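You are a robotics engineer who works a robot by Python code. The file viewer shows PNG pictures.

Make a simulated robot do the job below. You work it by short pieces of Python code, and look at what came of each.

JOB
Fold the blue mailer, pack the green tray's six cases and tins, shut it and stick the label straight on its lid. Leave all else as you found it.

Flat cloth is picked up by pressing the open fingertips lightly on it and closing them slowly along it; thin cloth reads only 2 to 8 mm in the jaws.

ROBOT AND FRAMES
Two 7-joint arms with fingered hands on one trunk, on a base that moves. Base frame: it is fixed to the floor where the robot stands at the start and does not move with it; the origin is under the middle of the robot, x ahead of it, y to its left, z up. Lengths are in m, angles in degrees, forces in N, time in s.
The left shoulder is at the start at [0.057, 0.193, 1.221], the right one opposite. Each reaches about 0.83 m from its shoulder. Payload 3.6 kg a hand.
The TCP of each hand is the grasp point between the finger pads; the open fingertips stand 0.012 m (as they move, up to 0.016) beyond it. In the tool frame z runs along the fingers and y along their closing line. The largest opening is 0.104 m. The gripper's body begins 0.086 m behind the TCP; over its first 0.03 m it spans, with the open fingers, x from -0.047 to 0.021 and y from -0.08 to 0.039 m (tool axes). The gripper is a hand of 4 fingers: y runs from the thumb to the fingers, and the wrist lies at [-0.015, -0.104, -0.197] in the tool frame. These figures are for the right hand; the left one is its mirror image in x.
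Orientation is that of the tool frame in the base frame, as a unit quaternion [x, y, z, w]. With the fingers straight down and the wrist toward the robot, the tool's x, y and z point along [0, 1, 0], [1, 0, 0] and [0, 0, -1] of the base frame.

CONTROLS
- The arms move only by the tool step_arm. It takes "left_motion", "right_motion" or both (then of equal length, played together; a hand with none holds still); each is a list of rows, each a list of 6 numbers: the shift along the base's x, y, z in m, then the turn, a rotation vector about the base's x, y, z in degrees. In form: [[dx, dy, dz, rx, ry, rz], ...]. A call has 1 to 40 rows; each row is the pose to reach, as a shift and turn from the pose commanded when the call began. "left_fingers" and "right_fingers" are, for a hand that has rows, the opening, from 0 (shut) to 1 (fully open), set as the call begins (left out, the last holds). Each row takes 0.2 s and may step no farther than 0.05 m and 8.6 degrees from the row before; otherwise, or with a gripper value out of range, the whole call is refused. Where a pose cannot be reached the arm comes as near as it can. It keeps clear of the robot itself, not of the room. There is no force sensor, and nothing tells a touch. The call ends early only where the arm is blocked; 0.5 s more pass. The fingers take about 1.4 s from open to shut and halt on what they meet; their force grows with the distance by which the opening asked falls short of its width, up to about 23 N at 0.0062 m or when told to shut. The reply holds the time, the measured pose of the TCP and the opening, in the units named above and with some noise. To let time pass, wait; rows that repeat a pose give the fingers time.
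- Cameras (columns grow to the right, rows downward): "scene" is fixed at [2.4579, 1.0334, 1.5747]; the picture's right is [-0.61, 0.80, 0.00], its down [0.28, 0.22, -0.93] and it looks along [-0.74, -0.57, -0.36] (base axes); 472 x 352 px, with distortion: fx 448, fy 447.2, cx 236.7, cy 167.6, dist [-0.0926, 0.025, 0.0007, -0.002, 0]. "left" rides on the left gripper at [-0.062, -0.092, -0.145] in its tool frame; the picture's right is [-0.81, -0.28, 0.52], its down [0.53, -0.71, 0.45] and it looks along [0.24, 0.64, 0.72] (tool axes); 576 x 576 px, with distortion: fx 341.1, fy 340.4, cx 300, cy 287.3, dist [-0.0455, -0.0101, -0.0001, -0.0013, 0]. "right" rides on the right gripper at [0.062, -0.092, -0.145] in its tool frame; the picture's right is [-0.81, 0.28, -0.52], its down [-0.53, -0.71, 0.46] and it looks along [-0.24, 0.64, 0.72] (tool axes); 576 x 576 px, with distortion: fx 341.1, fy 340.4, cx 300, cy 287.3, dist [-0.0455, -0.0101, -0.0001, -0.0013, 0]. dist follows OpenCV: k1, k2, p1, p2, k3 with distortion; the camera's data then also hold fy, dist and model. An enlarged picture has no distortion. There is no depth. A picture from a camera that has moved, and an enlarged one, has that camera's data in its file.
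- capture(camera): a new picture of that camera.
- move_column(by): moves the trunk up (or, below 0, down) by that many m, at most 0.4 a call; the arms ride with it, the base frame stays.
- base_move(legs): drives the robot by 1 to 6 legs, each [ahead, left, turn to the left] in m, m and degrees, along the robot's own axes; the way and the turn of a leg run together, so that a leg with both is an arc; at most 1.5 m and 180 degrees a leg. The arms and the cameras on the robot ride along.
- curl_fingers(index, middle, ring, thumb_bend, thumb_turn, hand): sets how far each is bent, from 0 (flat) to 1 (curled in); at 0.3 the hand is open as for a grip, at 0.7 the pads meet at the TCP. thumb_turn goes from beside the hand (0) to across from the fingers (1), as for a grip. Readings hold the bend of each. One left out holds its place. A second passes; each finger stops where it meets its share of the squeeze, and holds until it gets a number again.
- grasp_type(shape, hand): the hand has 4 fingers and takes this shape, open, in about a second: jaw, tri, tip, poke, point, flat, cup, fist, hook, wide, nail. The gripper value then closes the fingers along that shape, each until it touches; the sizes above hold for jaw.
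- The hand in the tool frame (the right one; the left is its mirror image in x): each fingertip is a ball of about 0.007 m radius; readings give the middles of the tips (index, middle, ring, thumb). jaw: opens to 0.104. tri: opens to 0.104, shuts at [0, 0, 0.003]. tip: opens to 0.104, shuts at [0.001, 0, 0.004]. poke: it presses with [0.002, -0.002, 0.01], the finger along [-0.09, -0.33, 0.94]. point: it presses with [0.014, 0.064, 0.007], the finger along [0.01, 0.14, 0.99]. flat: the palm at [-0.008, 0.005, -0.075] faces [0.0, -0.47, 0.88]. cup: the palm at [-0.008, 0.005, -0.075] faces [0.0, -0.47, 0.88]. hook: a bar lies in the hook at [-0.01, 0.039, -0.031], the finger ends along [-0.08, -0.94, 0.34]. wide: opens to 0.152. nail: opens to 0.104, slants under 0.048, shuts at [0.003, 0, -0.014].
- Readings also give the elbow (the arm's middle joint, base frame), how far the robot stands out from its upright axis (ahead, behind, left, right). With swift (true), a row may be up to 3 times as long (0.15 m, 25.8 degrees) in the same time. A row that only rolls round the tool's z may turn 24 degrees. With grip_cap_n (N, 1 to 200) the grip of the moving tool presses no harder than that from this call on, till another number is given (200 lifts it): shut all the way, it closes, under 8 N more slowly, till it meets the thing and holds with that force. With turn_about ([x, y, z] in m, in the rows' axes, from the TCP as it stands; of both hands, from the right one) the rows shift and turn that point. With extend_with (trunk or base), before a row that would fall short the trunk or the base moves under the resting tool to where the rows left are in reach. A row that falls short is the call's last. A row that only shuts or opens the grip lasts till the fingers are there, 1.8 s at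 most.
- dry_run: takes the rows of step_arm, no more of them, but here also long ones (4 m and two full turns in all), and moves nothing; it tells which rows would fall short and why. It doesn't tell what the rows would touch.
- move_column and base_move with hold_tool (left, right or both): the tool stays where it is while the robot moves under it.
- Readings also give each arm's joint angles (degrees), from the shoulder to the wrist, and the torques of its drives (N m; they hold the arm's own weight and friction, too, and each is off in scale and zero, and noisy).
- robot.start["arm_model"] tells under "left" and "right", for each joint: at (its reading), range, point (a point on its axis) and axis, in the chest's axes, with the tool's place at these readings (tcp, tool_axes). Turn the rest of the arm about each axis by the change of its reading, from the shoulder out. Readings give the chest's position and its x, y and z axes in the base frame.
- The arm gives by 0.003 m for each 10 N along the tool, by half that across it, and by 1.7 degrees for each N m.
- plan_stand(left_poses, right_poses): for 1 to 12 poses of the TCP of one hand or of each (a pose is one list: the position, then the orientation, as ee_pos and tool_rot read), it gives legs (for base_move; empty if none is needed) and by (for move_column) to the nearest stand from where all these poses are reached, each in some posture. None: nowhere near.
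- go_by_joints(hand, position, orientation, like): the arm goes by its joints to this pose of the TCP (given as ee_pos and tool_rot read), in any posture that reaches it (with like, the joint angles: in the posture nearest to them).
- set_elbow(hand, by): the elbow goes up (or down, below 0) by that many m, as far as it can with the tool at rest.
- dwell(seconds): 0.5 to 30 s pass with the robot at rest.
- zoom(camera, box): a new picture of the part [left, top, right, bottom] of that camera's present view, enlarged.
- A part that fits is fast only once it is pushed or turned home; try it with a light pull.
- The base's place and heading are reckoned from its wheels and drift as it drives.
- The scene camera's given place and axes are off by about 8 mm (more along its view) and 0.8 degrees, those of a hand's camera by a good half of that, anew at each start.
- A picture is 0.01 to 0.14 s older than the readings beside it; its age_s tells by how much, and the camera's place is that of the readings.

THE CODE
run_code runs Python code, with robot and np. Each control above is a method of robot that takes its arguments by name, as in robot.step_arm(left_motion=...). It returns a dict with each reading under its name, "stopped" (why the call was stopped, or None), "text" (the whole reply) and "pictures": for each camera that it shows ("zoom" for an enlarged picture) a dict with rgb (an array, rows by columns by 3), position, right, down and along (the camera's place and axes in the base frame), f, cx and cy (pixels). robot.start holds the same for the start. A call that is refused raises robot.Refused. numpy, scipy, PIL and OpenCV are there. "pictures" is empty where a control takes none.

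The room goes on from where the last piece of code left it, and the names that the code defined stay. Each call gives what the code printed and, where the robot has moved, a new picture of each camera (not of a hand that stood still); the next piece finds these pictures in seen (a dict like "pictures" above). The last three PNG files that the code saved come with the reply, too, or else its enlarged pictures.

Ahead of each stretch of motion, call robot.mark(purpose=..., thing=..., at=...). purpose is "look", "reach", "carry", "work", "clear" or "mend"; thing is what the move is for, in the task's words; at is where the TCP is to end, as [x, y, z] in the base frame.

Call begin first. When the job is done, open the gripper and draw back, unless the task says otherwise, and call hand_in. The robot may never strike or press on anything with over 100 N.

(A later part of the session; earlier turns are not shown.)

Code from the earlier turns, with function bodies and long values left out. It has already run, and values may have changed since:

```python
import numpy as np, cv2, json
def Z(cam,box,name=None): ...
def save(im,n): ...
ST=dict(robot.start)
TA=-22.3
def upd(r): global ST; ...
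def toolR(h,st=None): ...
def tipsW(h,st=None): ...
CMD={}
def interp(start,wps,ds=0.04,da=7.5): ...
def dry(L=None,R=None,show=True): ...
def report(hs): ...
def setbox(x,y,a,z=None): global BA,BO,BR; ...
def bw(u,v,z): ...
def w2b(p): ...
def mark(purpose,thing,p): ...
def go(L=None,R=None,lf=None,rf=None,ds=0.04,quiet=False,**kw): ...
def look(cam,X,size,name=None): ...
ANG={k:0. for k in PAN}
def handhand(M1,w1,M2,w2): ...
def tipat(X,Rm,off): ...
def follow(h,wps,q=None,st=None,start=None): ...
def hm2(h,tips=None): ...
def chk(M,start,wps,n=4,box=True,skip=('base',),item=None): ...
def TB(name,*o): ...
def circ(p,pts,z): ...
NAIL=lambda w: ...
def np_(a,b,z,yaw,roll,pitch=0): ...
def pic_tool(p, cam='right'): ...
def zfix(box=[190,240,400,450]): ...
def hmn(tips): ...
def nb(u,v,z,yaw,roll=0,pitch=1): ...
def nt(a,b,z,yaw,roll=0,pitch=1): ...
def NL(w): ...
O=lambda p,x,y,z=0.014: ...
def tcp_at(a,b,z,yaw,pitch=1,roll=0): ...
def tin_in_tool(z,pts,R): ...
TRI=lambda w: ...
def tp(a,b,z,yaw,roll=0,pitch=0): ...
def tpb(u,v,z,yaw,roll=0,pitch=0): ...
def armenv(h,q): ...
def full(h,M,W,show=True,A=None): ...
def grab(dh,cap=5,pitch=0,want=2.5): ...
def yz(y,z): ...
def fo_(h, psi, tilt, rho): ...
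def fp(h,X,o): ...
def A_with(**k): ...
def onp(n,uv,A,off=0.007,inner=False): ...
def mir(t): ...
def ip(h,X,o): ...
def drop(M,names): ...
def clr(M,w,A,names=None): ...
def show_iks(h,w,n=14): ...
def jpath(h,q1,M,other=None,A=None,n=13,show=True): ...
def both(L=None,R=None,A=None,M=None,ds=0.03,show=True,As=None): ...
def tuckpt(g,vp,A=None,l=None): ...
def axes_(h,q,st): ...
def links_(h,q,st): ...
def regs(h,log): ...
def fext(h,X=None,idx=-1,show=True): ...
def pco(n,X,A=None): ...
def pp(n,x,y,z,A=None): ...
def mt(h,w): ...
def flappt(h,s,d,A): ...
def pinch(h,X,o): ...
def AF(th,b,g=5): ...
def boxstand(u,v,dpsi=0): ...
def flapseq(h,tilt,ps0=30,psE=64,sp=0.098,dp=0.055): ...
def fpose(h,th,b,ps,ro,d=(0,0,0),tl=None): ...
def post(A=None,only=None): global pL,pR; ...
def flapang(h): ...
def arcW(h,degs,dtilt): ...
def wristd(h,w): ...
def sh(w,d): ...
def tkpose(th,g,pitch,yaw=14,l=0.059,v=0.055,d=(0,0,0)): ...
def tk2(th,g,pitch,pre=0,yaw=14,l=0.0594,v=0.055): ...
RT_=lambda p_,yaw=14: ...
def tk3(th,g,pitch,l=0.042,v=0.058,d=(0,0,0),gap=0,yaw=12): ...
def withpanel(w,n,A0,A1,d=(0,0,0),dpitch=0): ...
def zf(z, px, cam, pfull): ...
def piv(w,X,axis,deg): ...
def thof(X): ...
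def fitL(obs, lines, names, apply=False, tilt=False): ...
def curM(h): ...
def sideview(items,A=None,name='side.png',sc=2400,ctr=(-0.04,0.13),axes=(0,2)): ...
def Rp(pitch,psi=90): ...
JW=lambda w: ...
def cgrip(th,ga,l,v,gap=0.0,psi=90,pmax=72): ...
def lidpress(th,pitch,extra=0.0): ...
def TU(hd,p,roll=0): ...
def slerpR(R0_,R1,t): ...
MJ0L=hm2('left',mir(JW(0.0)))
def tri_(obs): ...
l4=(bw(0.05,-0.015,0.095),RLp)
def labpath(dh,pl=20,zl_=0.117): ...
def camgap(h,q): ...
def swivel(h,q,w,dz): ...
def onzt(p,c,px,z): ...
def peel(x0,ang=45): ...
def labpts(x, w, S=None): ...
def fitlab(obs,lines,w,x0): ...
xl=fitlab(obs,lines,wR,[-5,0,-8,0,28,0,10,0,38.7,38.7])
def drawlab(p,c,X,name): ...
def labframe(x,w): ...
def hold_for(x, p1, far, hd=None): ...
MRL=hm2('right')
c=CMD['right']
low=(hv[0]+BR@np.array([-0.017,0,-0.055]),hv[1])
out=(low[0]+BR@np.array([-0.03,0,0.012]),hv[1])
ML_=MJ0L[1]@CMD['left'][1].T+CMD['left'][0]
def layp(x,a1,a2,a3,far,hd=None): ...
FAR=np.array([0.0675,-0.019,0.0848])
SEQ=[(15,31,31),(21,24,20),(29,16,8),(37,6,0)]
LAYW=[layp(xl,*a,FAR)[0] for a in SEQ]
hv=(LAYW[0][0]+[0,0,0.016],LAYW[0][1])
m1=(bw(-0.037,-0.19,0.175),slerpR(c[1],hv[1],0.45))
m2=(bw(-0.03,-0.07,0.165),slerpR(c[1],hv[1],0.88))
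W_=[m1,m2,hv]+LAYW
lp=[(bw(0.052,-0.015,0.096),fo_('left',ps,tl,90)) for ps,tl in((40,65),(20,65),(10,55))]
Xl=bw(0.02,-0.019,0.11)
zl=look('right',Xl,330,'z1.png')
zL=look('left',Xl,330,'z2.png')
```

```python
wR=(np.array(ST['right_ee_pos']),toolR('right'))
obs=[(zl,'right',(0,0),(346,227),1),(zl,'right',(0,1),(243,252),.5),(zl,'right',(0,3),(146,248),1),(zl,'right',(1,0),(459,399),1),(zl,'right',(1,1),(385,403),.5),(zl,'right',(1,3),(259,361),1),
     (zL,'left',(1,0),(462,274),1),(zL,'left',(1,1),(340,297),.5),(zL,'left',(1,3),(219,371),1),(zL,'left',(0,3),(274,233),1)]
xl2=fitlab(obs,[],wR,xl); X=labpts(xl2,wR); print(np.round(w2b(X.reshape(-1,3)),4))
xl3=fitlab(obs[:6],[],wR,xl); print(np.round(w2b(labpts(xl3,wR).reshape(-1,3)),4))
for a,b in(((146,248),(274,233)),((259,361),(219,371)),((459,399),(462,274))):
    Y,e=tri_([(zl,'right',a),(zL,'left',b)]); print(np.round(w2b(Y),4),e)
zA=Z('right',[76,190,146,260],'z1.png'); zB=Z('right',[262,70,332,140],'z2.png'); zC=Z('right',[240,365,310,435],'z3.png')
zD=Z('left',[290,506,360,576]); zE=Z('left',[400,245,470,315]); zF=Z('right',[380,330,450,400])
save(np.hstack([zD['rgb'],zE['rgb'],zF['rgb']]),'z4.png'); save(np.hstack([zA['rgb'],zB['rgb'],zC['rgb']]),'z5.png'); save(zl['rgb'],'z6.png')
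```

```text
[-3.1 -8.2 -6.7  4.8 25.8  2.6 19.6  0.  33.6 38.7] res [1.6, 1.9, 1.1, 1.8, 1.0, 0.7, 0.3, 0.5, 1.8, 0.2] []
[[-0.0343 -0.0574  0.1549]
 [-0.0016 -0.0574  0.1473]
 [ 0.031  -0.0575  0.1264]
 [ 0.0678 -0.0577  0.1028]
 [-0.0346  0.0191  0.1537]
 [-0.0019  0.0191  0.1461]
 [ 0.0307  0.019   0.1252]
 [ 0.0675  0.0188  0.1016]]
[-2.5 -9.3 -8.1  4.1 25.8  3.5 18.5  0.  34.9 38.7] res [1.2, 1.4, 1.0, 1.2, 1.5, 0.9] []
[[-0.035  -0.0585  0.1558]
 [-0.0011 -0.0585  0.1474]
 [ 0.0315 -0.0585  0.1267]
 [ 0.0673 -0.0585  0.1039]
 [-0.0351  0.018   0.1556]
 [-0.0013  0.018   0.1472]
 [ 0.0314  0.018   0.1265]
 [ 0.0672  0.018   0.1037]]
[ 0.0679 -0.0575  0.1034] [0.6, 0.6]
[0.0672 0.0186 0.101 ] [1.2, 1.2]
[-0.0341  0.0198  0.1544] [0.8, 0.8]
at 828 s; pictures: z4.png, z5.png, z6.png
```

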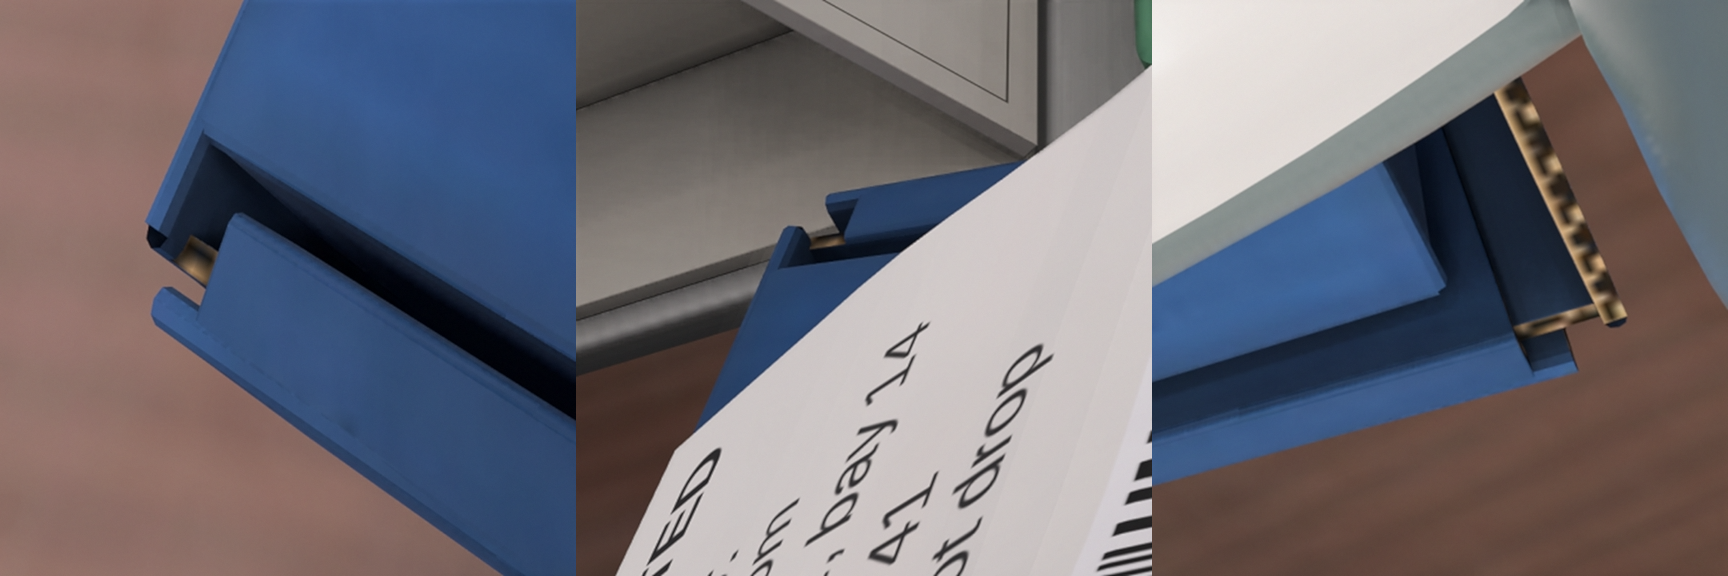

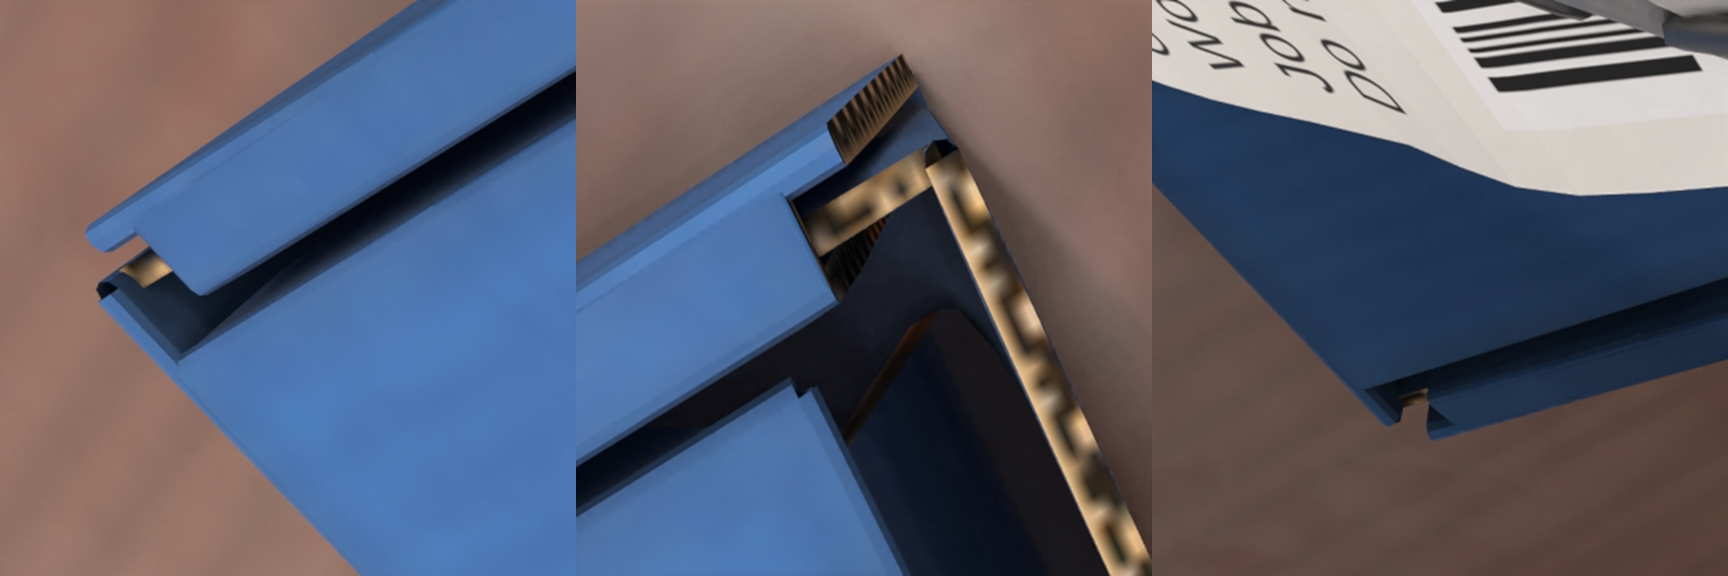

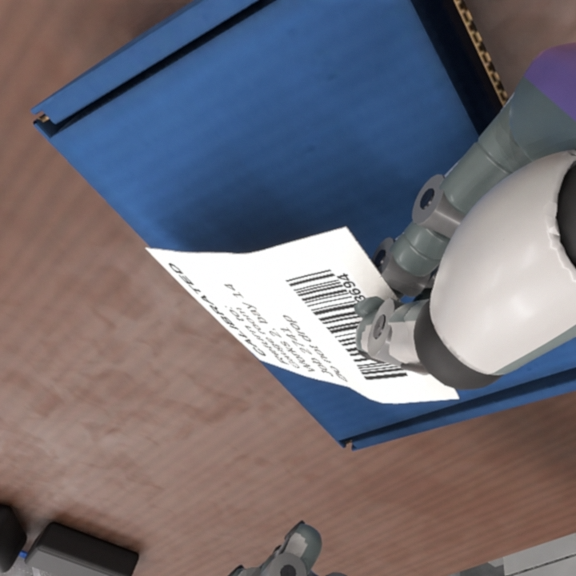

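```python
for nm,o in(('BR',[(zA,'right',(180,362)),(zE,'left',(203,268))]),('BL',[(zC,'right',(214,388)),(zD,'left',(205,131))])):
    Y,e=tri_(o); print(nm,np.round(w2b(Y),4),e)
for zb,zf_ in((0.085,0.080),(0.087,0.082),(0.085,0.078)):
    print(zb,zf_,[np.round(w2b(onzt(p,'right',px,z))[:2],4).tolist() for p,px,z in((zA,(180,362),zb),(zC,(214,388),zb),(zB,(217,380),zf_),(zF,(289,292),zf_))],[np.round(w2b(onzt(p,'left',px,zb))[:2],4).tolist() for p,px in((zE,(203,268)),(zD,(205,131)))])
```

```text
BR [ 0.0833 -0.1087  0.0833] [0.6, 0.6]
BL [0.0808 0.107  0.0846] [0.7, 0.7]
0.085 0.08 [[0.0824, -0.1088], [0.0813, 0.107], [-0.0665, -0.1101], [-0.0677, 0.1073]] [[0.081, -0.106], [0.0794, 0.107]]
0.087 0.082 [[0.0806, -0.109], [0.0795, 0.1046], [-0.0668, -0.1102], [-0.068, 0.105]] [[0.0792, -0.1035], [0.0776, 0.1072]]
0.085 0.078 [[0.0824, -0.1088], [0.0813, 0.107], [-0.0661, -0.1099], [-0.0674, 0.1096]] [[0.081, -0.106], [0.0794, 0.107]]
at 828 s; pictures: none, as the robot has not moved
```

```python
FAR=np.array([0.0645,-0.020,0.0845]); HD=BA-TA+0.3
SEQ=[(13,32.6,32.6),(20,25,21),(28,17,9),(36,9,1)]
LAYW=[layp(xl2,*a,FAR,HD)[0] for a in SEQ]; MRL=hm2('right')
for w in LAYW: print(np.round(w2b(w[0]),3),clr(MRL,w,ANG),clr(MRL,w,ANG,['lid']))
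if dry(R=LAYW).startswith('every'):
    r=upd(robot.grasp_type(shape='poke',hand='left')); report(['left'])
    mark('carry','label',LAYW[-1][0])
    r=go(R=[(*LAYW[0],0.006),(*LAYW[1],0.004)])
    zl=look('right',Xl,330,'z1.png'); zL=look('left',Xl,330,'z2.png'); zs=look('scene',Xl,70,'z3.png')
```

```text
[-0.033 -0.021  0.126] (10.5, 'front', 'middle3') (15.7, 'lid', 'middle4')
[-0.04  -0.021  0.118] (6.2, 'front', 'middle4') (12.4, 'lid', 'middle5')
[-0.043 -0.021  0.108] (2.3, 'front', 'middle4') (6.7, 'lid', 'index5')
[-0.044 -0.021  0.1  ] (-0.2, 'front', 'middle5') (2.2, 'lid', 'index6')
every row is in reach
left t 832.1 box [0.0496 0.0555 0.1715] err mm [-0.4  0.5  1.5] deg [ 0.2 -0.2  0. ] open 0.0 bend [0.66, 0.92, 0.93, 1.0, 0.92]
   q [128.5, 28.1, -122.9, 86.7, 12.3, -4.4, 90.4] tau [15.1, -0.16, 7.19, -2.05, -0.12, -0.04, 0.04]
   tips [[-0.0012, 0.0057, 0.0047], [0.0092, -0.004, -0.0456], [0.0251, -0.0066, -0.0521], [-0.0119, 0.0012, -0.0382]]
right t 833.9 box [-0.0393 -0.0217  0.1185] err mm [ 0.2 -0.8  1. ] deg [-0.1 -0.3 -0.1] open 0.0 bend [0.7, 0.72, 0.72, 0.69, 1.0]
   q [87.9, 48.1, -72.5, 114.1, 54.9, -64.1, -139.4] tau [14.11, 1.96, 6.79, 2.44, -0.41, 0.45, -0.03]
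   tips [[0.0057, 0.0028, 0.0046], [-0.0107, 0.002, 0.0034], [-0.0287, -0.0001, 0.0002], [0.001, -0.0083, 0.0025]]
at 834 s; pictures: scene, right, left, z1.png, z2.png, z3.png
```

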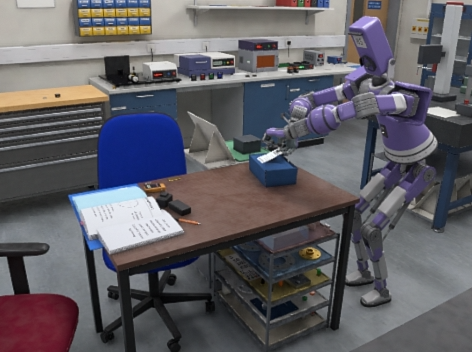

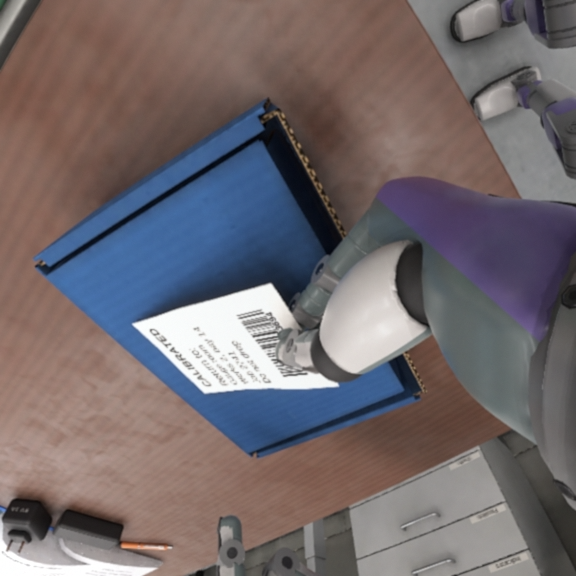

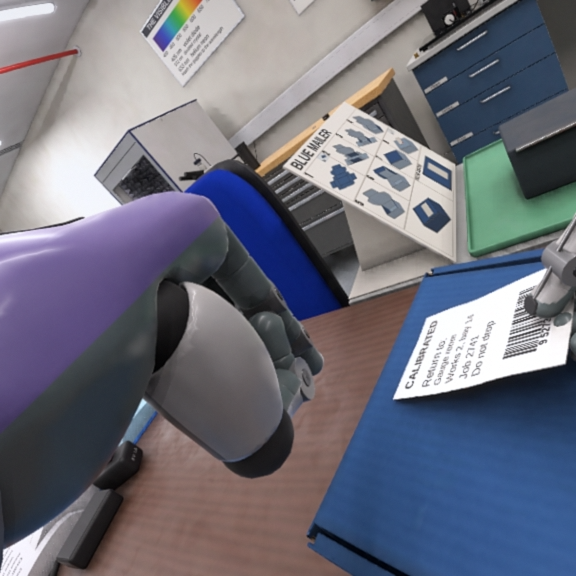

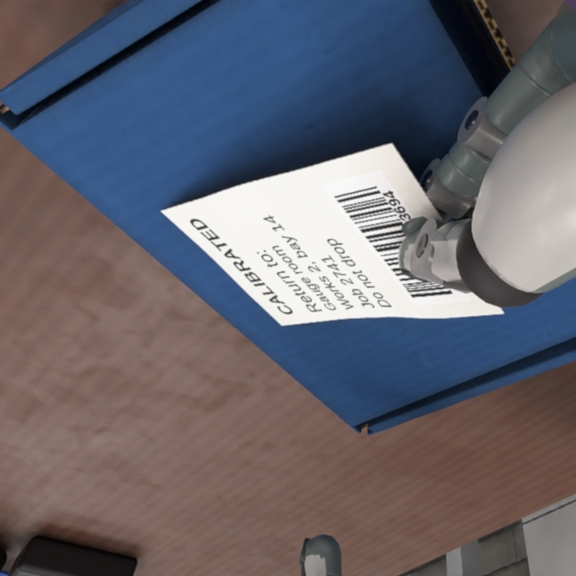

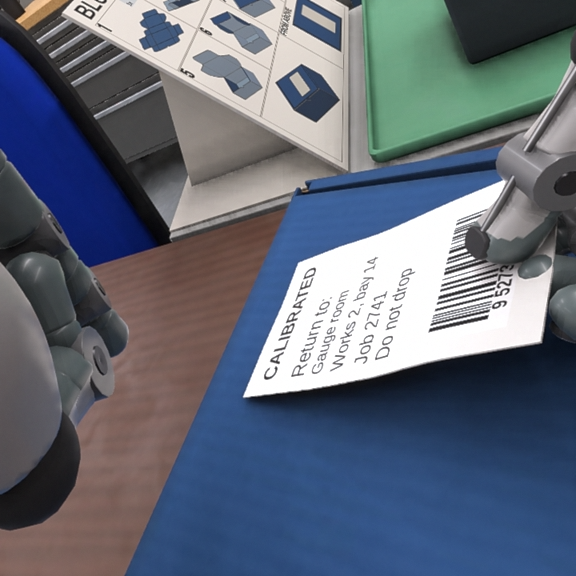

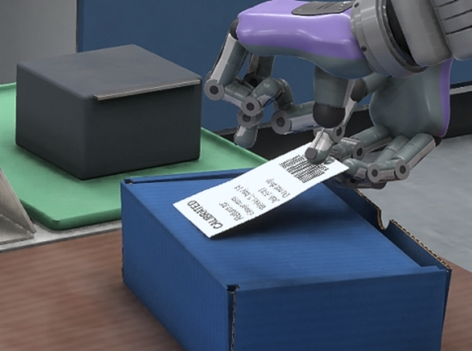

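```python
for a,b in(((161,210),(299,262)),((282,326),(243,397)),((504,314),(541,343))):
    Y,e=tri_([(zl,'right',a),(zL,'left',b)]); print(np.round(w2b(Y),4),e)
print([np.round(w2b(onzt(zl,'right',px,0.0845))[:2],4).tolist() for px in((161,210),(282,326))],[np.round(w2b(onzt(zL,'left',px,0.0845))[:2],4).tolist() for px in((299,262),(243,397))])
wR=(np.array(ST['right_ee_pos']),toolR('right'))
obs=[(zl,'right',(0,0),(392,143),1),(zl,'right',(0,3),(161,210),1),(zl,'right',(1,0),(504,314),1),(zl,'right',(1,3),(282,326),1),(zl,'right',(1,1),(425,318),.3),
     (zL,'left',(1,0),(541,343),1),(zL,'left',(1,3),(243,397),1),(zL,'left',(0,3),(299,262),1)]
lines=[(zL,'left',(1,1),(1,2),(400,367),1),(zL,'left',(1,2),(1,3),(320,388),1),(zL,'left',(1,0),(1,1),(480,353),1),(zL,'left',(0,1),(0,2),(410,221),1)]
xl3=fitlab(obs,lines,wR,xl2); print(np.round(w2b(labpts(xl3,wR).reshape(-1,3)),4))
print(np.round(w2b(onzt(zl,'right',(12,129),0.085)),4),np.round(w2b(onzt(zl,'right',(355,426),0.085)),4)); fext('right',wR[0])
```

```text
[ 0.0638 -0.0566  0.0835] [0.2, 0.2]
[0.0628 0.0201 0.0856] [0.3, 0.3]
[-0.0432  0.0184  0.1279] [0.1, 0.1]
[[0.0632, -0.057], [0.0643, 0.0213]] [[0.0628, -0.0555], [0.0633, 0.0197]]
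[ -4.1  -5.5  -6.1   4.   24.9   5.    7.2 -12.2  35.4  37.4] res [1.1, 0.7, 0.8, 0.6, 0.3, 0.8, 1.0, 0.5] [0.2, 0.6, -0.1, -0.4]
[[-0.0437 -0.0586  0.1248]
 [-0.0106 -0.058   0.1122]
 [ 0.0223 -0.0572  0.0945]
 [ 0.0639 -0.0566  0.0827]
 [-0.0439  0.0178  0.1279]
 [-0.0109  0.0184  0.1152]
 [ 0.0221  0.0192  0.0976]
 [ 0.0636  0.0198  0.0858]]
[ 0.0811 -0.11    0.085 ] [0.0794 0.1054 0.085 ]
right F (box axes) [-0.6 -0.3  0.3] +- [0.5 0.3 0.5] misfit [ 0.1  1.   0.  -0.5  0.4  0.3 -0.8]
at 834 s; pictures: none, as the robot has not moved
```

```python
FAR=np.array([0.0635,-0.0192,0.0845]); HD=BA-TA+0.5
LAYW=[layp(xl3,*a,FAR,HD)[0] for a in((28,20,8),(36,12,1))]; MRL=hm2('right'); MPK_=hm2('left')
PKO=np.array([-0.0012,0.0057,0.0047]); RPL=fo_('left',30,68,90)
def lidz(u): return 0.0850-(0.082-u)/0.149*0.005
def poke(u,v,h): return tipat(bw(u,v,lidz(u)+0.007+h),RPL,PKO)
lw=[poke(0.05,0.02,0.05),poke(0.047,-0.019,0.018)]
for w in LAYW: print(np.round(w2b(w[0]),3),clr(MRL,w,ANG),clr(MRL,w,ANG,['lid']),handhand(MPK_,lw[-1],MRL,w),handhand(MPK_,poke(0.047,-0.019,0),MRL,w),handhand(MPK_,poke(0.01,-0.019,0),MRL,w))
print(clr(drop(MPK_,['indexT','index7']),poke(0.047,-0.019,0),ANG),round(wristd('left',poke(0.047,-0.019,0)),3))
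if dry(L=lw,R=LAYW).startswith('every'):
    mark('carry','label',LAYW[-1][0])
    r=go(R=[(*w,0.003) for w in LAYW],L=lw,ds=0.02); fext('right',np.array(ST['right_ee_pos'])); F0L=fext('left')
    Xl=bw(0.02,-0.019,0.09); zl=look('right',Xl,330,'z1.png'); zL=look('left',Xl,330,'z2.png'); zs=look('scene',Xl,70,'z3.png')
```

```text
[-0.042 -0.022  0.112] (5.0, 'front', 'middle4') (10.5, 'lid', 'index5') (53, 'thumb5', 'thumb6') (52, 'thumb5', 'thumbT') (22, 'thumb6', 'thumbT')
[-0.043 -0.022  0.105] (4.0, 'front', 'middle5') (6.9, 'lid', 'index6') (52, 'thumb5', 'thumb6') (51, 'thumb6', 'thumb6') (22, 'thumb6', 'thumb6')
(18.2, 'lid', 'index6') 0.531
every row is in reach
left t 835.6 box [ 0.0438 -0.0128  0.1107] err mm [-0.7 -0.5 -0.3] deg [ 0.1 -0.1  0. ] open 0.0 bend [0.71, 0.93, 0.95, 1.0, 1.0]
   q [121.0, 14.3, -124.2, 69.8, 12.0, 6.6, 88.4] tau [15.9, -0.38, 6.47, -2.0, 0.13, -0.08, 0.01]
   tips [[-0.0023, 0.0012, 0.0035], [0.0092, -0.0036, -0.0464], [0.0249, -0.0072, -0.055], [-0.0056, -0.0031, -0.0413]]
right t 835.6 box [-0.0427 -0.0221  0.1077] err mm [-0.2 -0.3  2.6] deg [-0.2 -0.3 -0.1] open 0.0 bend [0.7, 0.72, 0.72, 0.69, 1.0]
   q [92.7, 42.8, -72.3, 104.0, 71.2, -74.5, -145.9] tau [15.78, 1.64, 7.17, 2.18, -0.16, 0.39, 0.03]
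   tips [[0.005, 0.0036, 0.0037], [-0.0111, 0.0021, 0.003], [-0.0287, -0.0001, 0.0002], [0.0002, -0.0086, 0.0018]]
right F (box axes) [-0.6 -0.3  1.1] +- [0.4 0.3 0.4] misfit [ 0.4  0.2 -0.1 -0.3 -0.2 -0.6 -2.3]
left F (box axes) [ 2.5 -3.9 -1.6] +- [0.4 0.6 0.5] misfit [-1.5  1.2  1.2 -0.9  0.5 -0.1  1.5]
at 836 s; pictures: scene, right, left, z1.png, z2.png, z3.png
```

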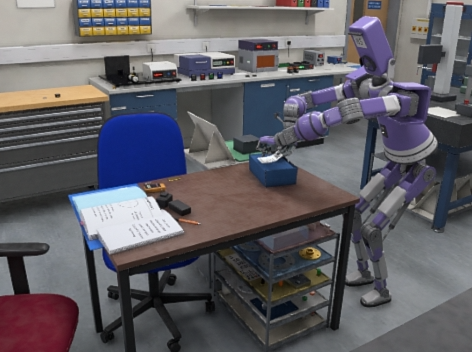

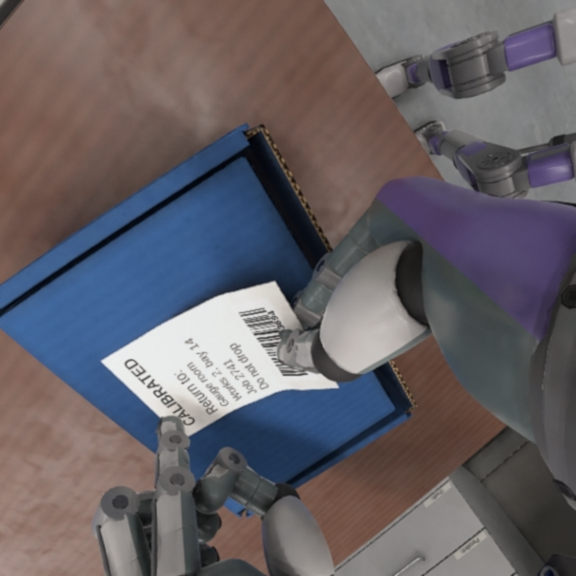

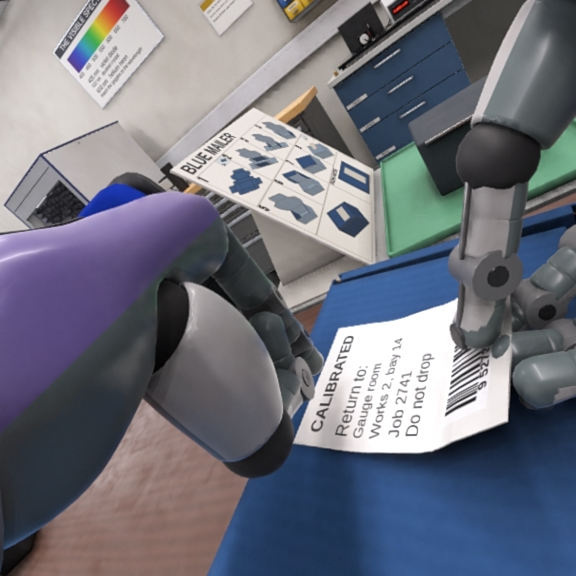

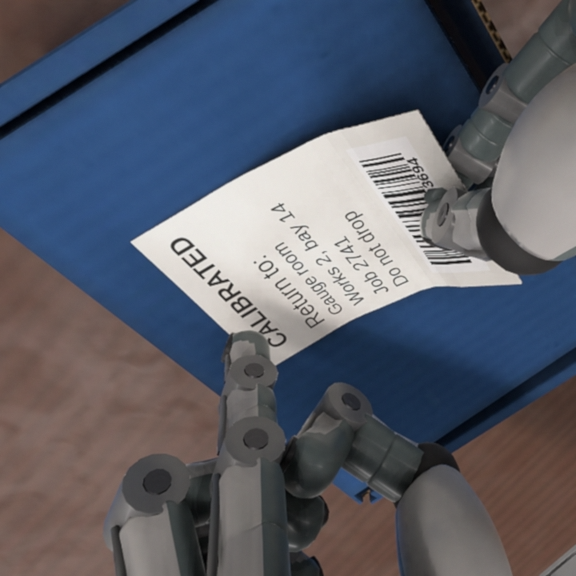

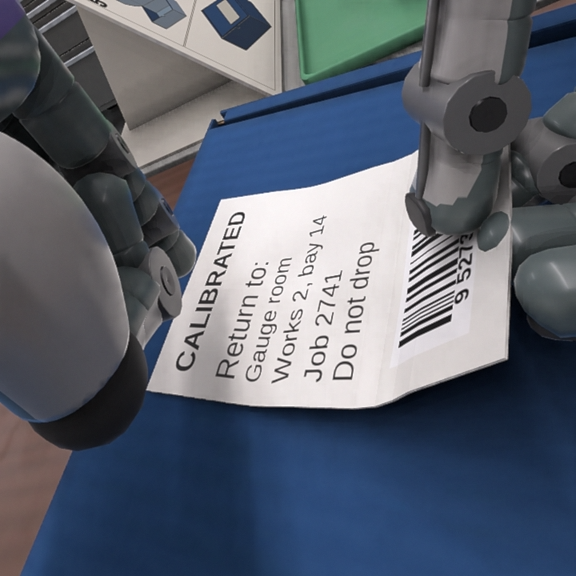

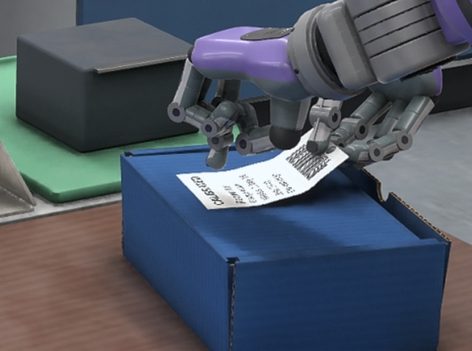

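```python
f2=lambda p,c,pts,z:[np.round(w2b(onzt(p,c,px,z))[:2],4).tolist() for px in pts]
print('R label far',f2(zl,'right',((131,243),(277,365)),0.0848),'side',f2(zl,'right',((225,186),(333,330)),0.0845))
print('L label far',f2(zL,'left',((221,199),(146,391)),0.0848),'side',f2(zL,'left',((305,188),(257,406)),0.0845))
print('R lid back edge',f2(zl,'right',((2,232),(215,393)),0.0845),'right edge',f2(zl,'right',((2,137),(190,8)),0.083))
print('L lid back edge',f2(zL,'left',((208,130),(23,572)),0.0845))
for a,b in(((131,243),(221,199)),((277,365),(146,391)),((521,284),(508,358)),((428,288),(379,406))):
    Y,e=tri_([(zl,'right',a),(zL,'left',b)]); print(np.round(w2b(Y),4),e)
print(np.round(w2b(tipsW('left')[0]),4))
```

```text
R label far [[0.0579, -0.062], [0.056, 0.0141]] side [[0.0212, -0.0612], [0.0299, 0.0144]]
L label far [[0.0578, -0.0598], [0.0598, 0.016]] side [[0.0217, -0.0584], [0.0202, 0.0164]]
R lid back edge [[0.0833, -0.0878], [0.0818, 0.0097]] right edge [[0.0607, -0.1112], [-0.0076, -0.1136]]
L lid back edge [[0.0817, -0.1067], [0.0802, 0.0671]]
[ 0.0591 -0.0613  0.0832] [0.2, 0.2]
[0.0582 0.0158 0.0842] [1.6, 1.6]
[-0.045   0.0171  0.1152] [0.1, 0.1]
[-0.0132  0.0161  0.0911] [1.0, 1.0]
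[ 0.043  -0.016   0.1079]
at 836 s; pictures: none, as the robot has not moved
```

```python
w=sh(piv(CMD['right'],(0,-0.022,0.09),(0,0,1),1.3),(0.0055,0.0015,0))
mark('carry','label',w[0])
r=go(R=[(*w,0.002)])
zl=look('right',Xl,330,'z1.png'); zL=look('left',Xl,330,'z2.png')
```

```text
right t 836.6 box [-0.0361 -0.0215  0.1081] err mm [ 0.9 -0.3  3. ] deg [-0.1 -0.4  0.4] open 0.0 bend [0.7, 0.72, 0.72, 0.69, 1.0]
   q [93.1, 42.2, -72.2, 102.3, 72.2, -74.6, -148.6] tau [15.89, 1.71, 7.16, 1.93, -0.02, 0.25, -0.06]
   tips [[0.005, 0.0036, 0.0037], [-0.0114, 0.001, 0.0019], [-0.0287, -0.0001, 0.0002], [0.0002, -0.0086, 0.0018]]
at 837 s; pictures: scene, right, z1.png, z2.png
```

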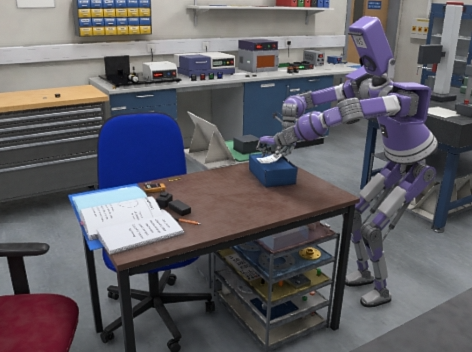

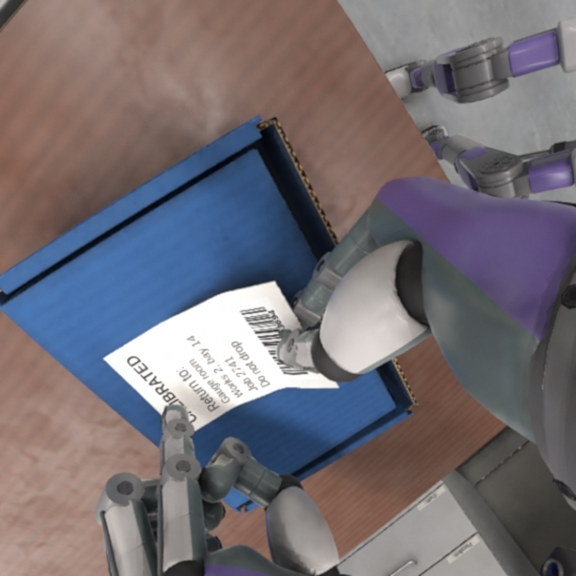

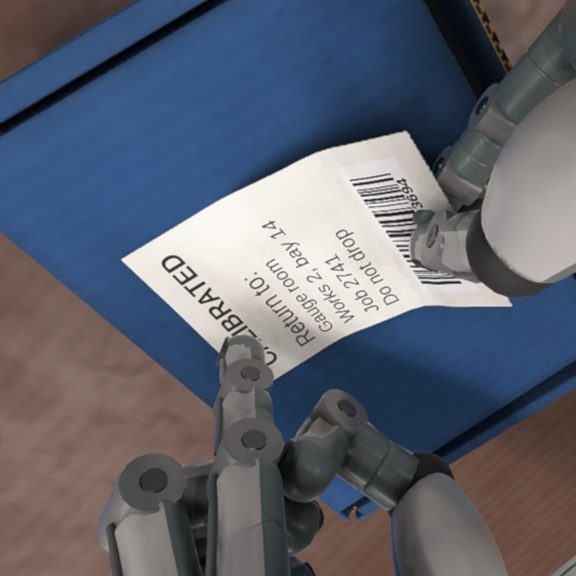

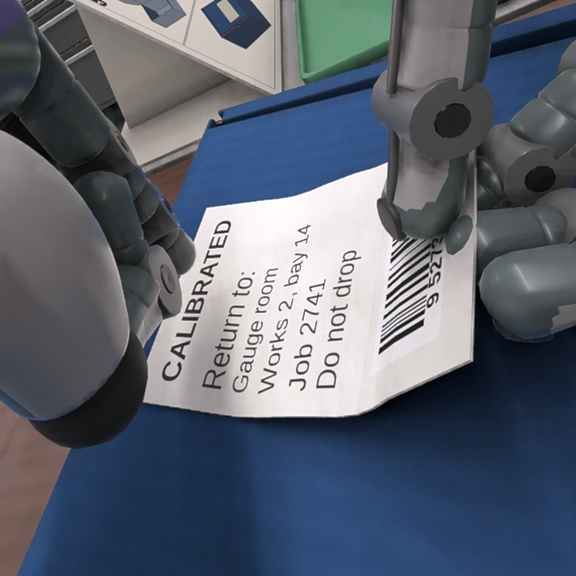

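```python
print('R label far',f2(zl,'right',((121,259),(216,350)),0.0848),'right side',f2(zl,'right',((121,259),(215,203)),0.0845),'left side',f2(zl,'right',((275,376),(325,348)),0.0845))
print('L label far',f2(zL,'left',((206,207),(150,355)),0.0848),'right side',f2(zL,'left',((206,207),(290,196)),0.0845),'left',f2(zL,'left',((146,402),(240,417)),0.0845))
print('R lid back edge',f2(zl,'right',((2,234),(213,414)),0.0845),'right edge',f2(zl,'right',((2,134),(215,2)),0.083))
for a,b in(((121,259),(206,207)),((512,305),(472,361)),((420,307),(358,414))):
    Y,e=tri_([(zl,'right',a),(zL,'left',b)]); print(np.round(w2b(Y),4),e)
```

```text
R label far [[0.0643, -0.058], [0.0651, -0.0073]] right side [[0.0645, -0.0579], [0.0279, -0.0579]] left side [[0.0567, 0.0179], [0.0341, 0.0187]]
L label far [[0.0635, -0.0565], [0.0633, 0.0046]] right side [[0.0639, -0.0568], [0.0266, -0.0555]] left [[0.0581, 0.019], [0.0241, 0.0196]]
R lid back edge [[0.0848, -0.0853], [0.0856, 0.0182]] right edge [[0.0622, -0.1101], [-0.0119, -0.1116]]
[ 0.0649 -0.0576  0.0837] [0.1, 0.1]
[-0.0403  0.0186  0.117 ] [0.2, 0.2]
[-0.0093  0.0186  0.0922] [1.2, 1.2]
at 837 s; pictures: none, as the robot has not moved
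```

```python
PKO=np.array(ST['left_fingertips'][0]); w=poke(0.046,-0.019,-0.004)
mark('work','label',w[0])
r=go(L=[(*poke(0.046,-0.019,0.004),0.008),(*w,0.003)])
F=fext('left',show=False); print(np.round(F-F0L,1),np.round(w2b(tipsW('left')[0]),4))
zl=look('right',Xl,330,'z1.png'); zL=look('left',Xl,330,'z2.png'); zs=look('scene',Xl,60,'z3.png')
```

```text
left t 837.9 box [ 0.0451 -0.0168  0.0919] err mm [-1.6 -1.1  2.3] deg [ 0.  -0.2  0. ] open 0.0 bend [0.71, 0.93, 0.95, 1.0, 1.0]
   q [117.4, 13.0, -122.8, 66.2, 11.3, 7.2, 86.8] tau [14.84, 0.93, 5.6, -1.67, 0.01, -0.1, -0.01]
   tips [[-0.0023, 0.0012, 0.0035], [0.0092, -0.0036, -0.0464], [0.0249, -0.0072, -0.055], [-0.0056, -0.0031, -0.0413]]
[-1.4  2.8 -0.6] [ 0.0444 -0.0201  0.0891]
at 838 s; pictures: scene, left, z1.png, z2.png, z3.png
```

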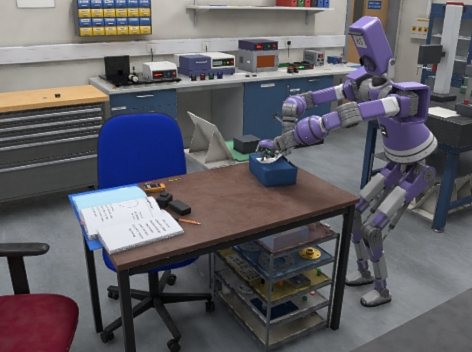

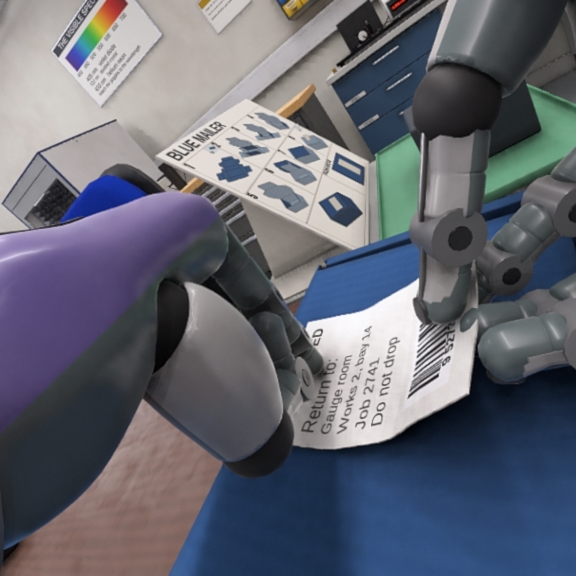

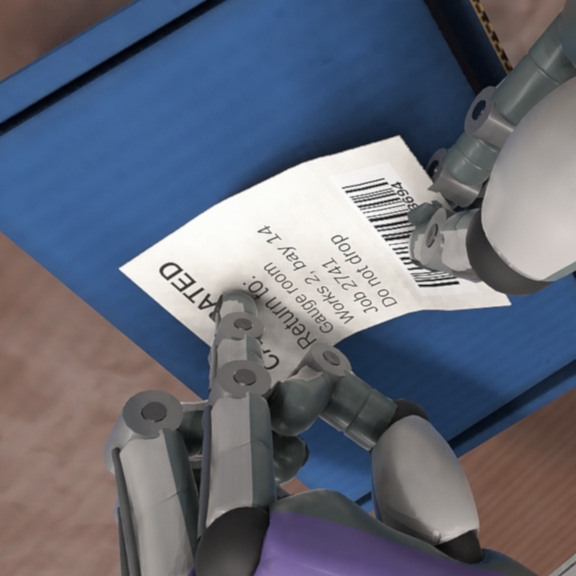

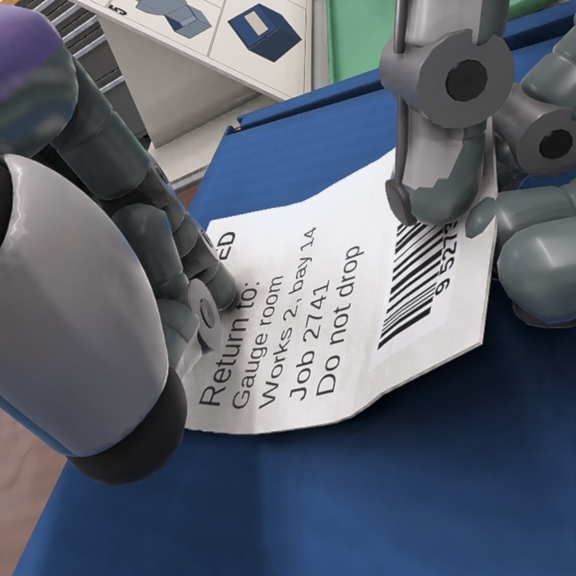

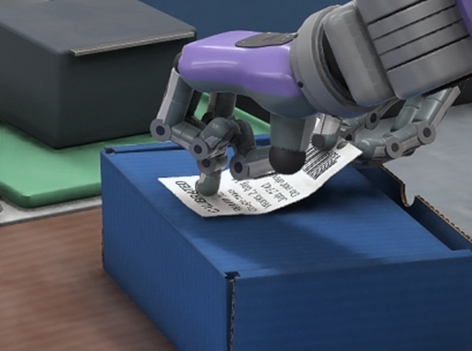

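```python
w=poke(0.047,-0.019,-0.0075)
mark('work','label',w[0])
r=go(L=[(*w,0.002)])
F=fext('left'); print(np.round(F-F0L,1),np.round(w2b(tipsW('left')[0]),4)); fext('right',np.array(ST['right_ee_pos']))
zl=look('right',Xl,330,'z1.png'); zL=look('left',Xl,330,'z2.png')
```

```text
left t 838.6 box [ 0.0456 -0.017   0.0916] err mm [-2.2 -1.2  5.5] deg [-0.1 -0.1 -0.1] open 0.0 bend [0.71, 0.93, 0.95, 1.0, 1.0]
   q [117.0, 13.0, -122.4, 65.6, 11.2, 7.7, 86.6] tau [11.78, 1.25, 2.7, -2.53, -0.39, -0.61, -0.19]
   tips [[-0.0023, 0.0012, 0.0035], [0.0092, -0.0036, -0.0464], [0.0249, -0.0072, -0.055], [-0.0056, -0.0031, -0.0413]]
left F (box axes) [ 3.2 -0.9 -9.3] +- [0.4 0.6 0.5] misfit [-0.6  1.  -0.4  0.8  2.9 -0.8  1. ]
[ 0.7  3.  -7.6] [ 0.0448 -0.0203  0.0888]
right F (box axes) [-1.6  0.4  0.4] +- [0.4 0.3 0.4] misfit [ 1.   0.4 -0.7  0.9 -0.2  0.4  0.7]
at 839 s; pictures: scene, z1.png, z2.png
```

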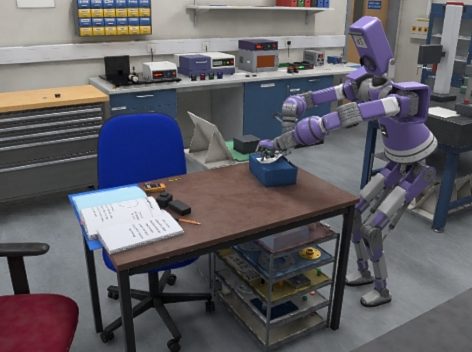

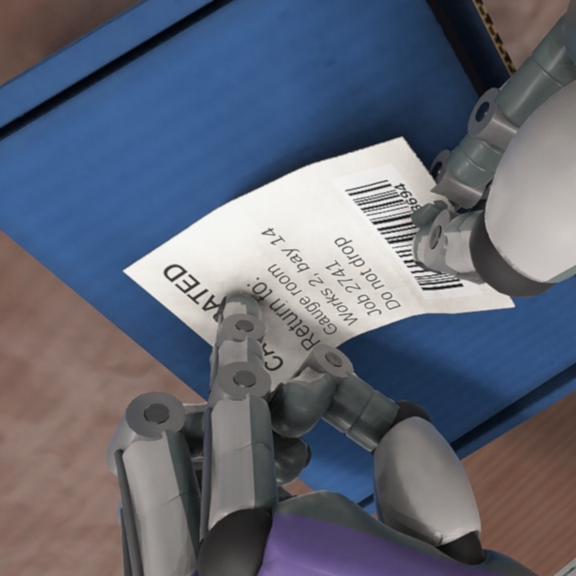

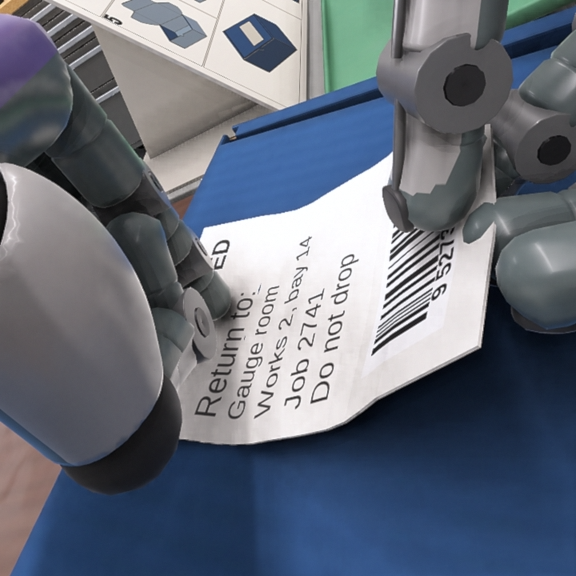

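```python
c=CMD['right']; MO2=hm2('right',JW(0.016))
W_=[sh(c,(-0.002,0,0.003)),sh(c,(-0.03,0,0.009)),sh(c,(-0.052,-0.008,0.025)),sh(c,(-0.062,-0.02,0.05))]
print([clr(MO2,(p[0]+[0,0,0.003],p[1]),ANG) for p in interp(c,W_,0.012)])
if dry(R=W_).startswith('every'):
    mark('clear','label',W_[-1][0])
    r=go(R=[(*W_[0],0.0015),(*W_[1],0.007),(*W_[2],0.014),(*W_[3],0.016)],rf=0.016/0.104,grip_cap_n=200)
    zl=look('right',Xl,260,'z1.png'); zL=look('left',bw(-0.01,-0.019,0.085),330,'z2.png'); zs=look('scene',Xl,60,'z3.png')
```

```text
[(1.2, 'front', 'middle5'), (2.6, 'front', 'index5'), (3.5, 'front', 'index6'), (6.8, 'front', 'index6'), (12.7, 'front', 'index7'), (19.7, 'front', 'index7'), (27.6, 'front', 'index7'), (36.6, 'front', 'index7'), (45.5, 'front', 'index7'), (54.4, 'front', 'index7')]
every row is in reach
right t 842.2 box [-0.0992 -0.0413  0.1572] err mm [-0.2 -0.   2.1] deg [-0.1 -0.5  0.4] open 0.0165 bend [0.64, 0.64, 0.64, 0.63, 1.0]
   q [94.1, 52.1, -68.7, 119.6, 75.7, -79.3, -141.2] tau [13.11, 1.74, 6.72, 1.3, -0.06, 0.39, -0.07]
   tips [[0.0061, 0.015, 0.0037], [-0.0114, 0.0156, 0.0042], [-0.0276, 0.0152, 0.0003], [0.0012, -0.0161, 0.0034]]
at 842 s; pictures: scene, right, z1.png, z2.png, z3.png
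```

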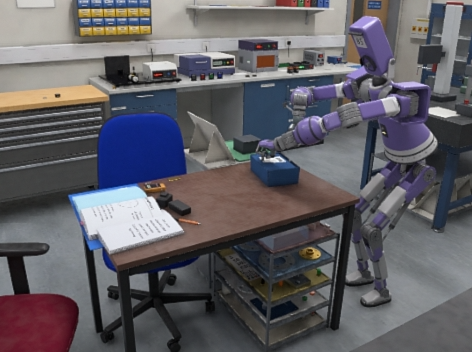

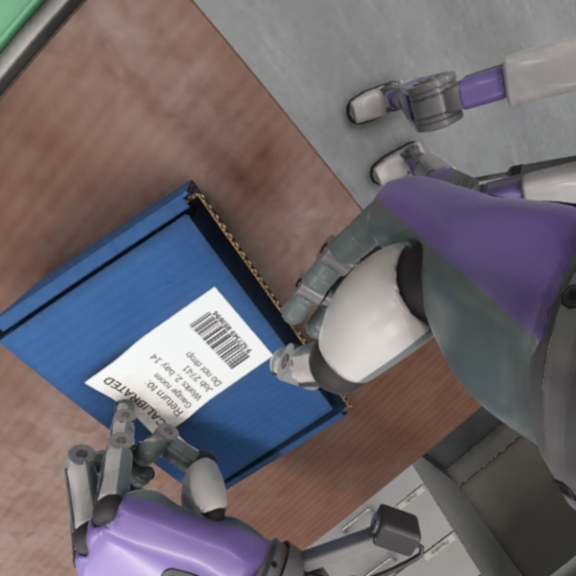

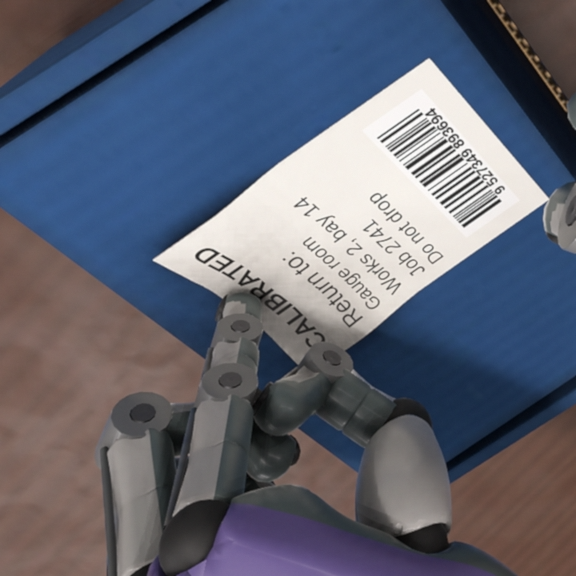

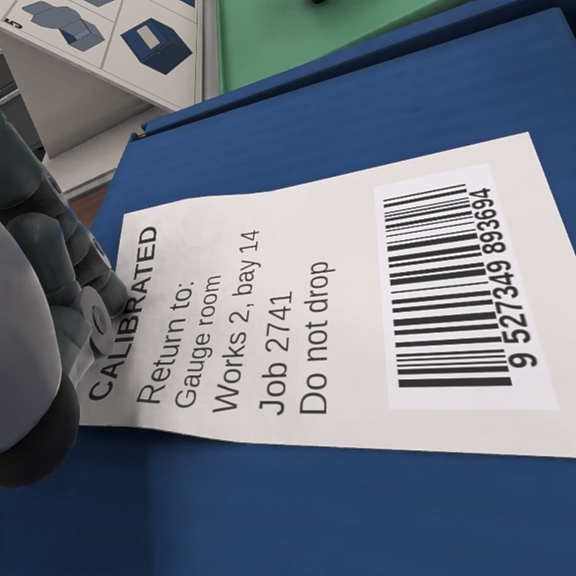

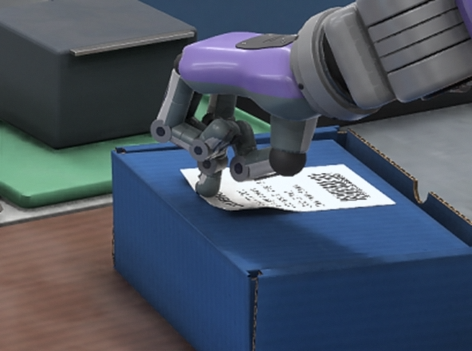

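```python
for nm,a,b in(('far right',(153,260),(123,213)),('crest right',(212,219),(200,196)),('foot right',(267,168),(268,190)),('near right',(430,58),(528,131))):
    Y,e=tri_([(zl,'right',a),(zL,'left',b)]); print(nm,np.round(w2b(Y),4),e)
print('R',f2(zl,'right',((430,58),(548,197),(267,168),(385,332)),0.082),f2(zl,'right',((153,260),),0.0848))
print('L',f2(zL,'left',((528,131),(268,190),(574,456),(245,442)),0.082))
print('R lid back edge',f2(zl,'right',((2,209),(213,371)),0.0845),'right edge',f2(zl,'right',((2,146),(215,5)),0.083))
print(np.round(w2b(tipsW('left')[0]),4)); F=fext('left')
z1=look('right',bw(0.04,-0.019,0.087),110,'z1.png'); z2=look('left',bw(0.035,-0.01,0.087),190,'z2.png'); z3=look('scene',bw(0.035,-0.01,0.087),30,'z3.png')
```

```text
far right [ 0.0547 -0.0535  0.0879] [0.5, 0.5]
crest right [ 0.0273 -0.056   0.087 ] [3.2, 3.2]
foot right [ 0.0058 -0.0586  0.0805] [2.1, 2.1]
near right [-0.0605 -0.0615  0.0784] [0.4, 0.4]
R [[-0.0609, -0.0629], [-0.0659, 0.0117], [0.0074, -0.0587], [0.0192, 0.0274]] [[0.0576, -0.052]]
L [[-0.0611, -0.0572], [0.0024, -0.0559], [-0.0575, 0.0173], [-0.0044, 0.0202]]
R lid back edge [[0.0777, -0.0936], [0.076, -0.0002]] right edge [[0.0626, -0.11], [-0.0171, -0.1139]]
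[ 0.0447 -0.0191  0.0879]
left F (box axes) [ 2.8 -2.1 -9. ] +- [0.4 0.6 0.5] misfit [-1.5  1.   0.7 -1.3  1.5 -0.   1.4]
at 842 s; pictures: z1.png, z2.png, z3.png
```

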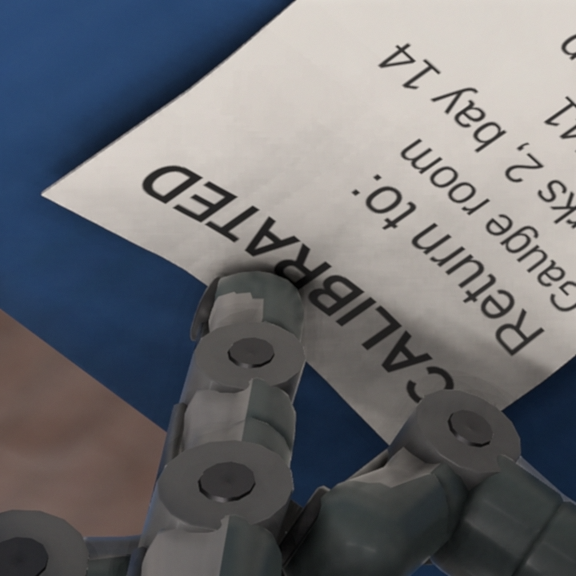

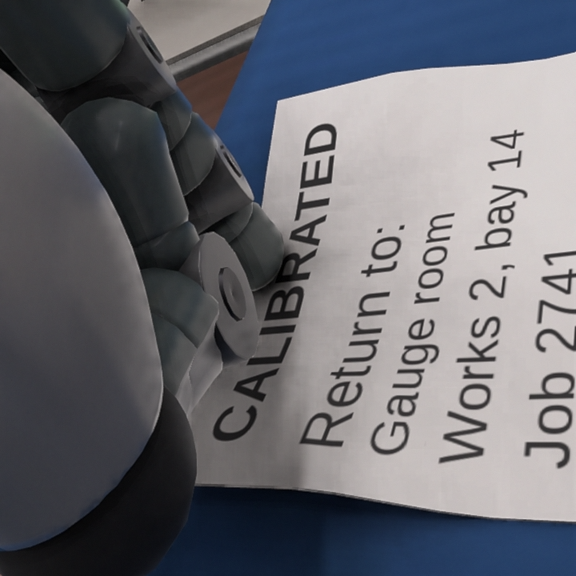

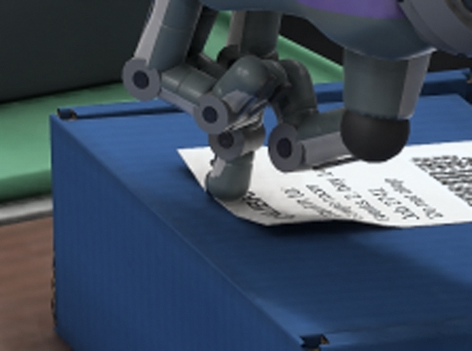

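```python
zA=Z('right',[0,290,70,360]); zB=Z('right',[155,165,225,235]); zF=Z('right',[300,370,370,440]); zC=Z('right',[190,450,260,520])
pL=robot.capture(camera='left')['pictures']['left']
zE=look('left',bw(0.078,-0.108,0.085),70); zG=look('left',bw(-0.07,-0.108,0.08),70)
save(np.hstack([zA['rgb'],zB['rgb'],zF['rgb']]),'z4.png'); save(np.hstack([zC['rgb'],zE['rgb'],zG['rgb']]),'z5.png'); save(cv2.resize(pL['rgb'],None,fx=2,fy=2,interpolation=cv2.INTER_CUBIC),'z6.png')
```

```text
at 842 s; pictures: z4.png, z5.png, z6.png
```

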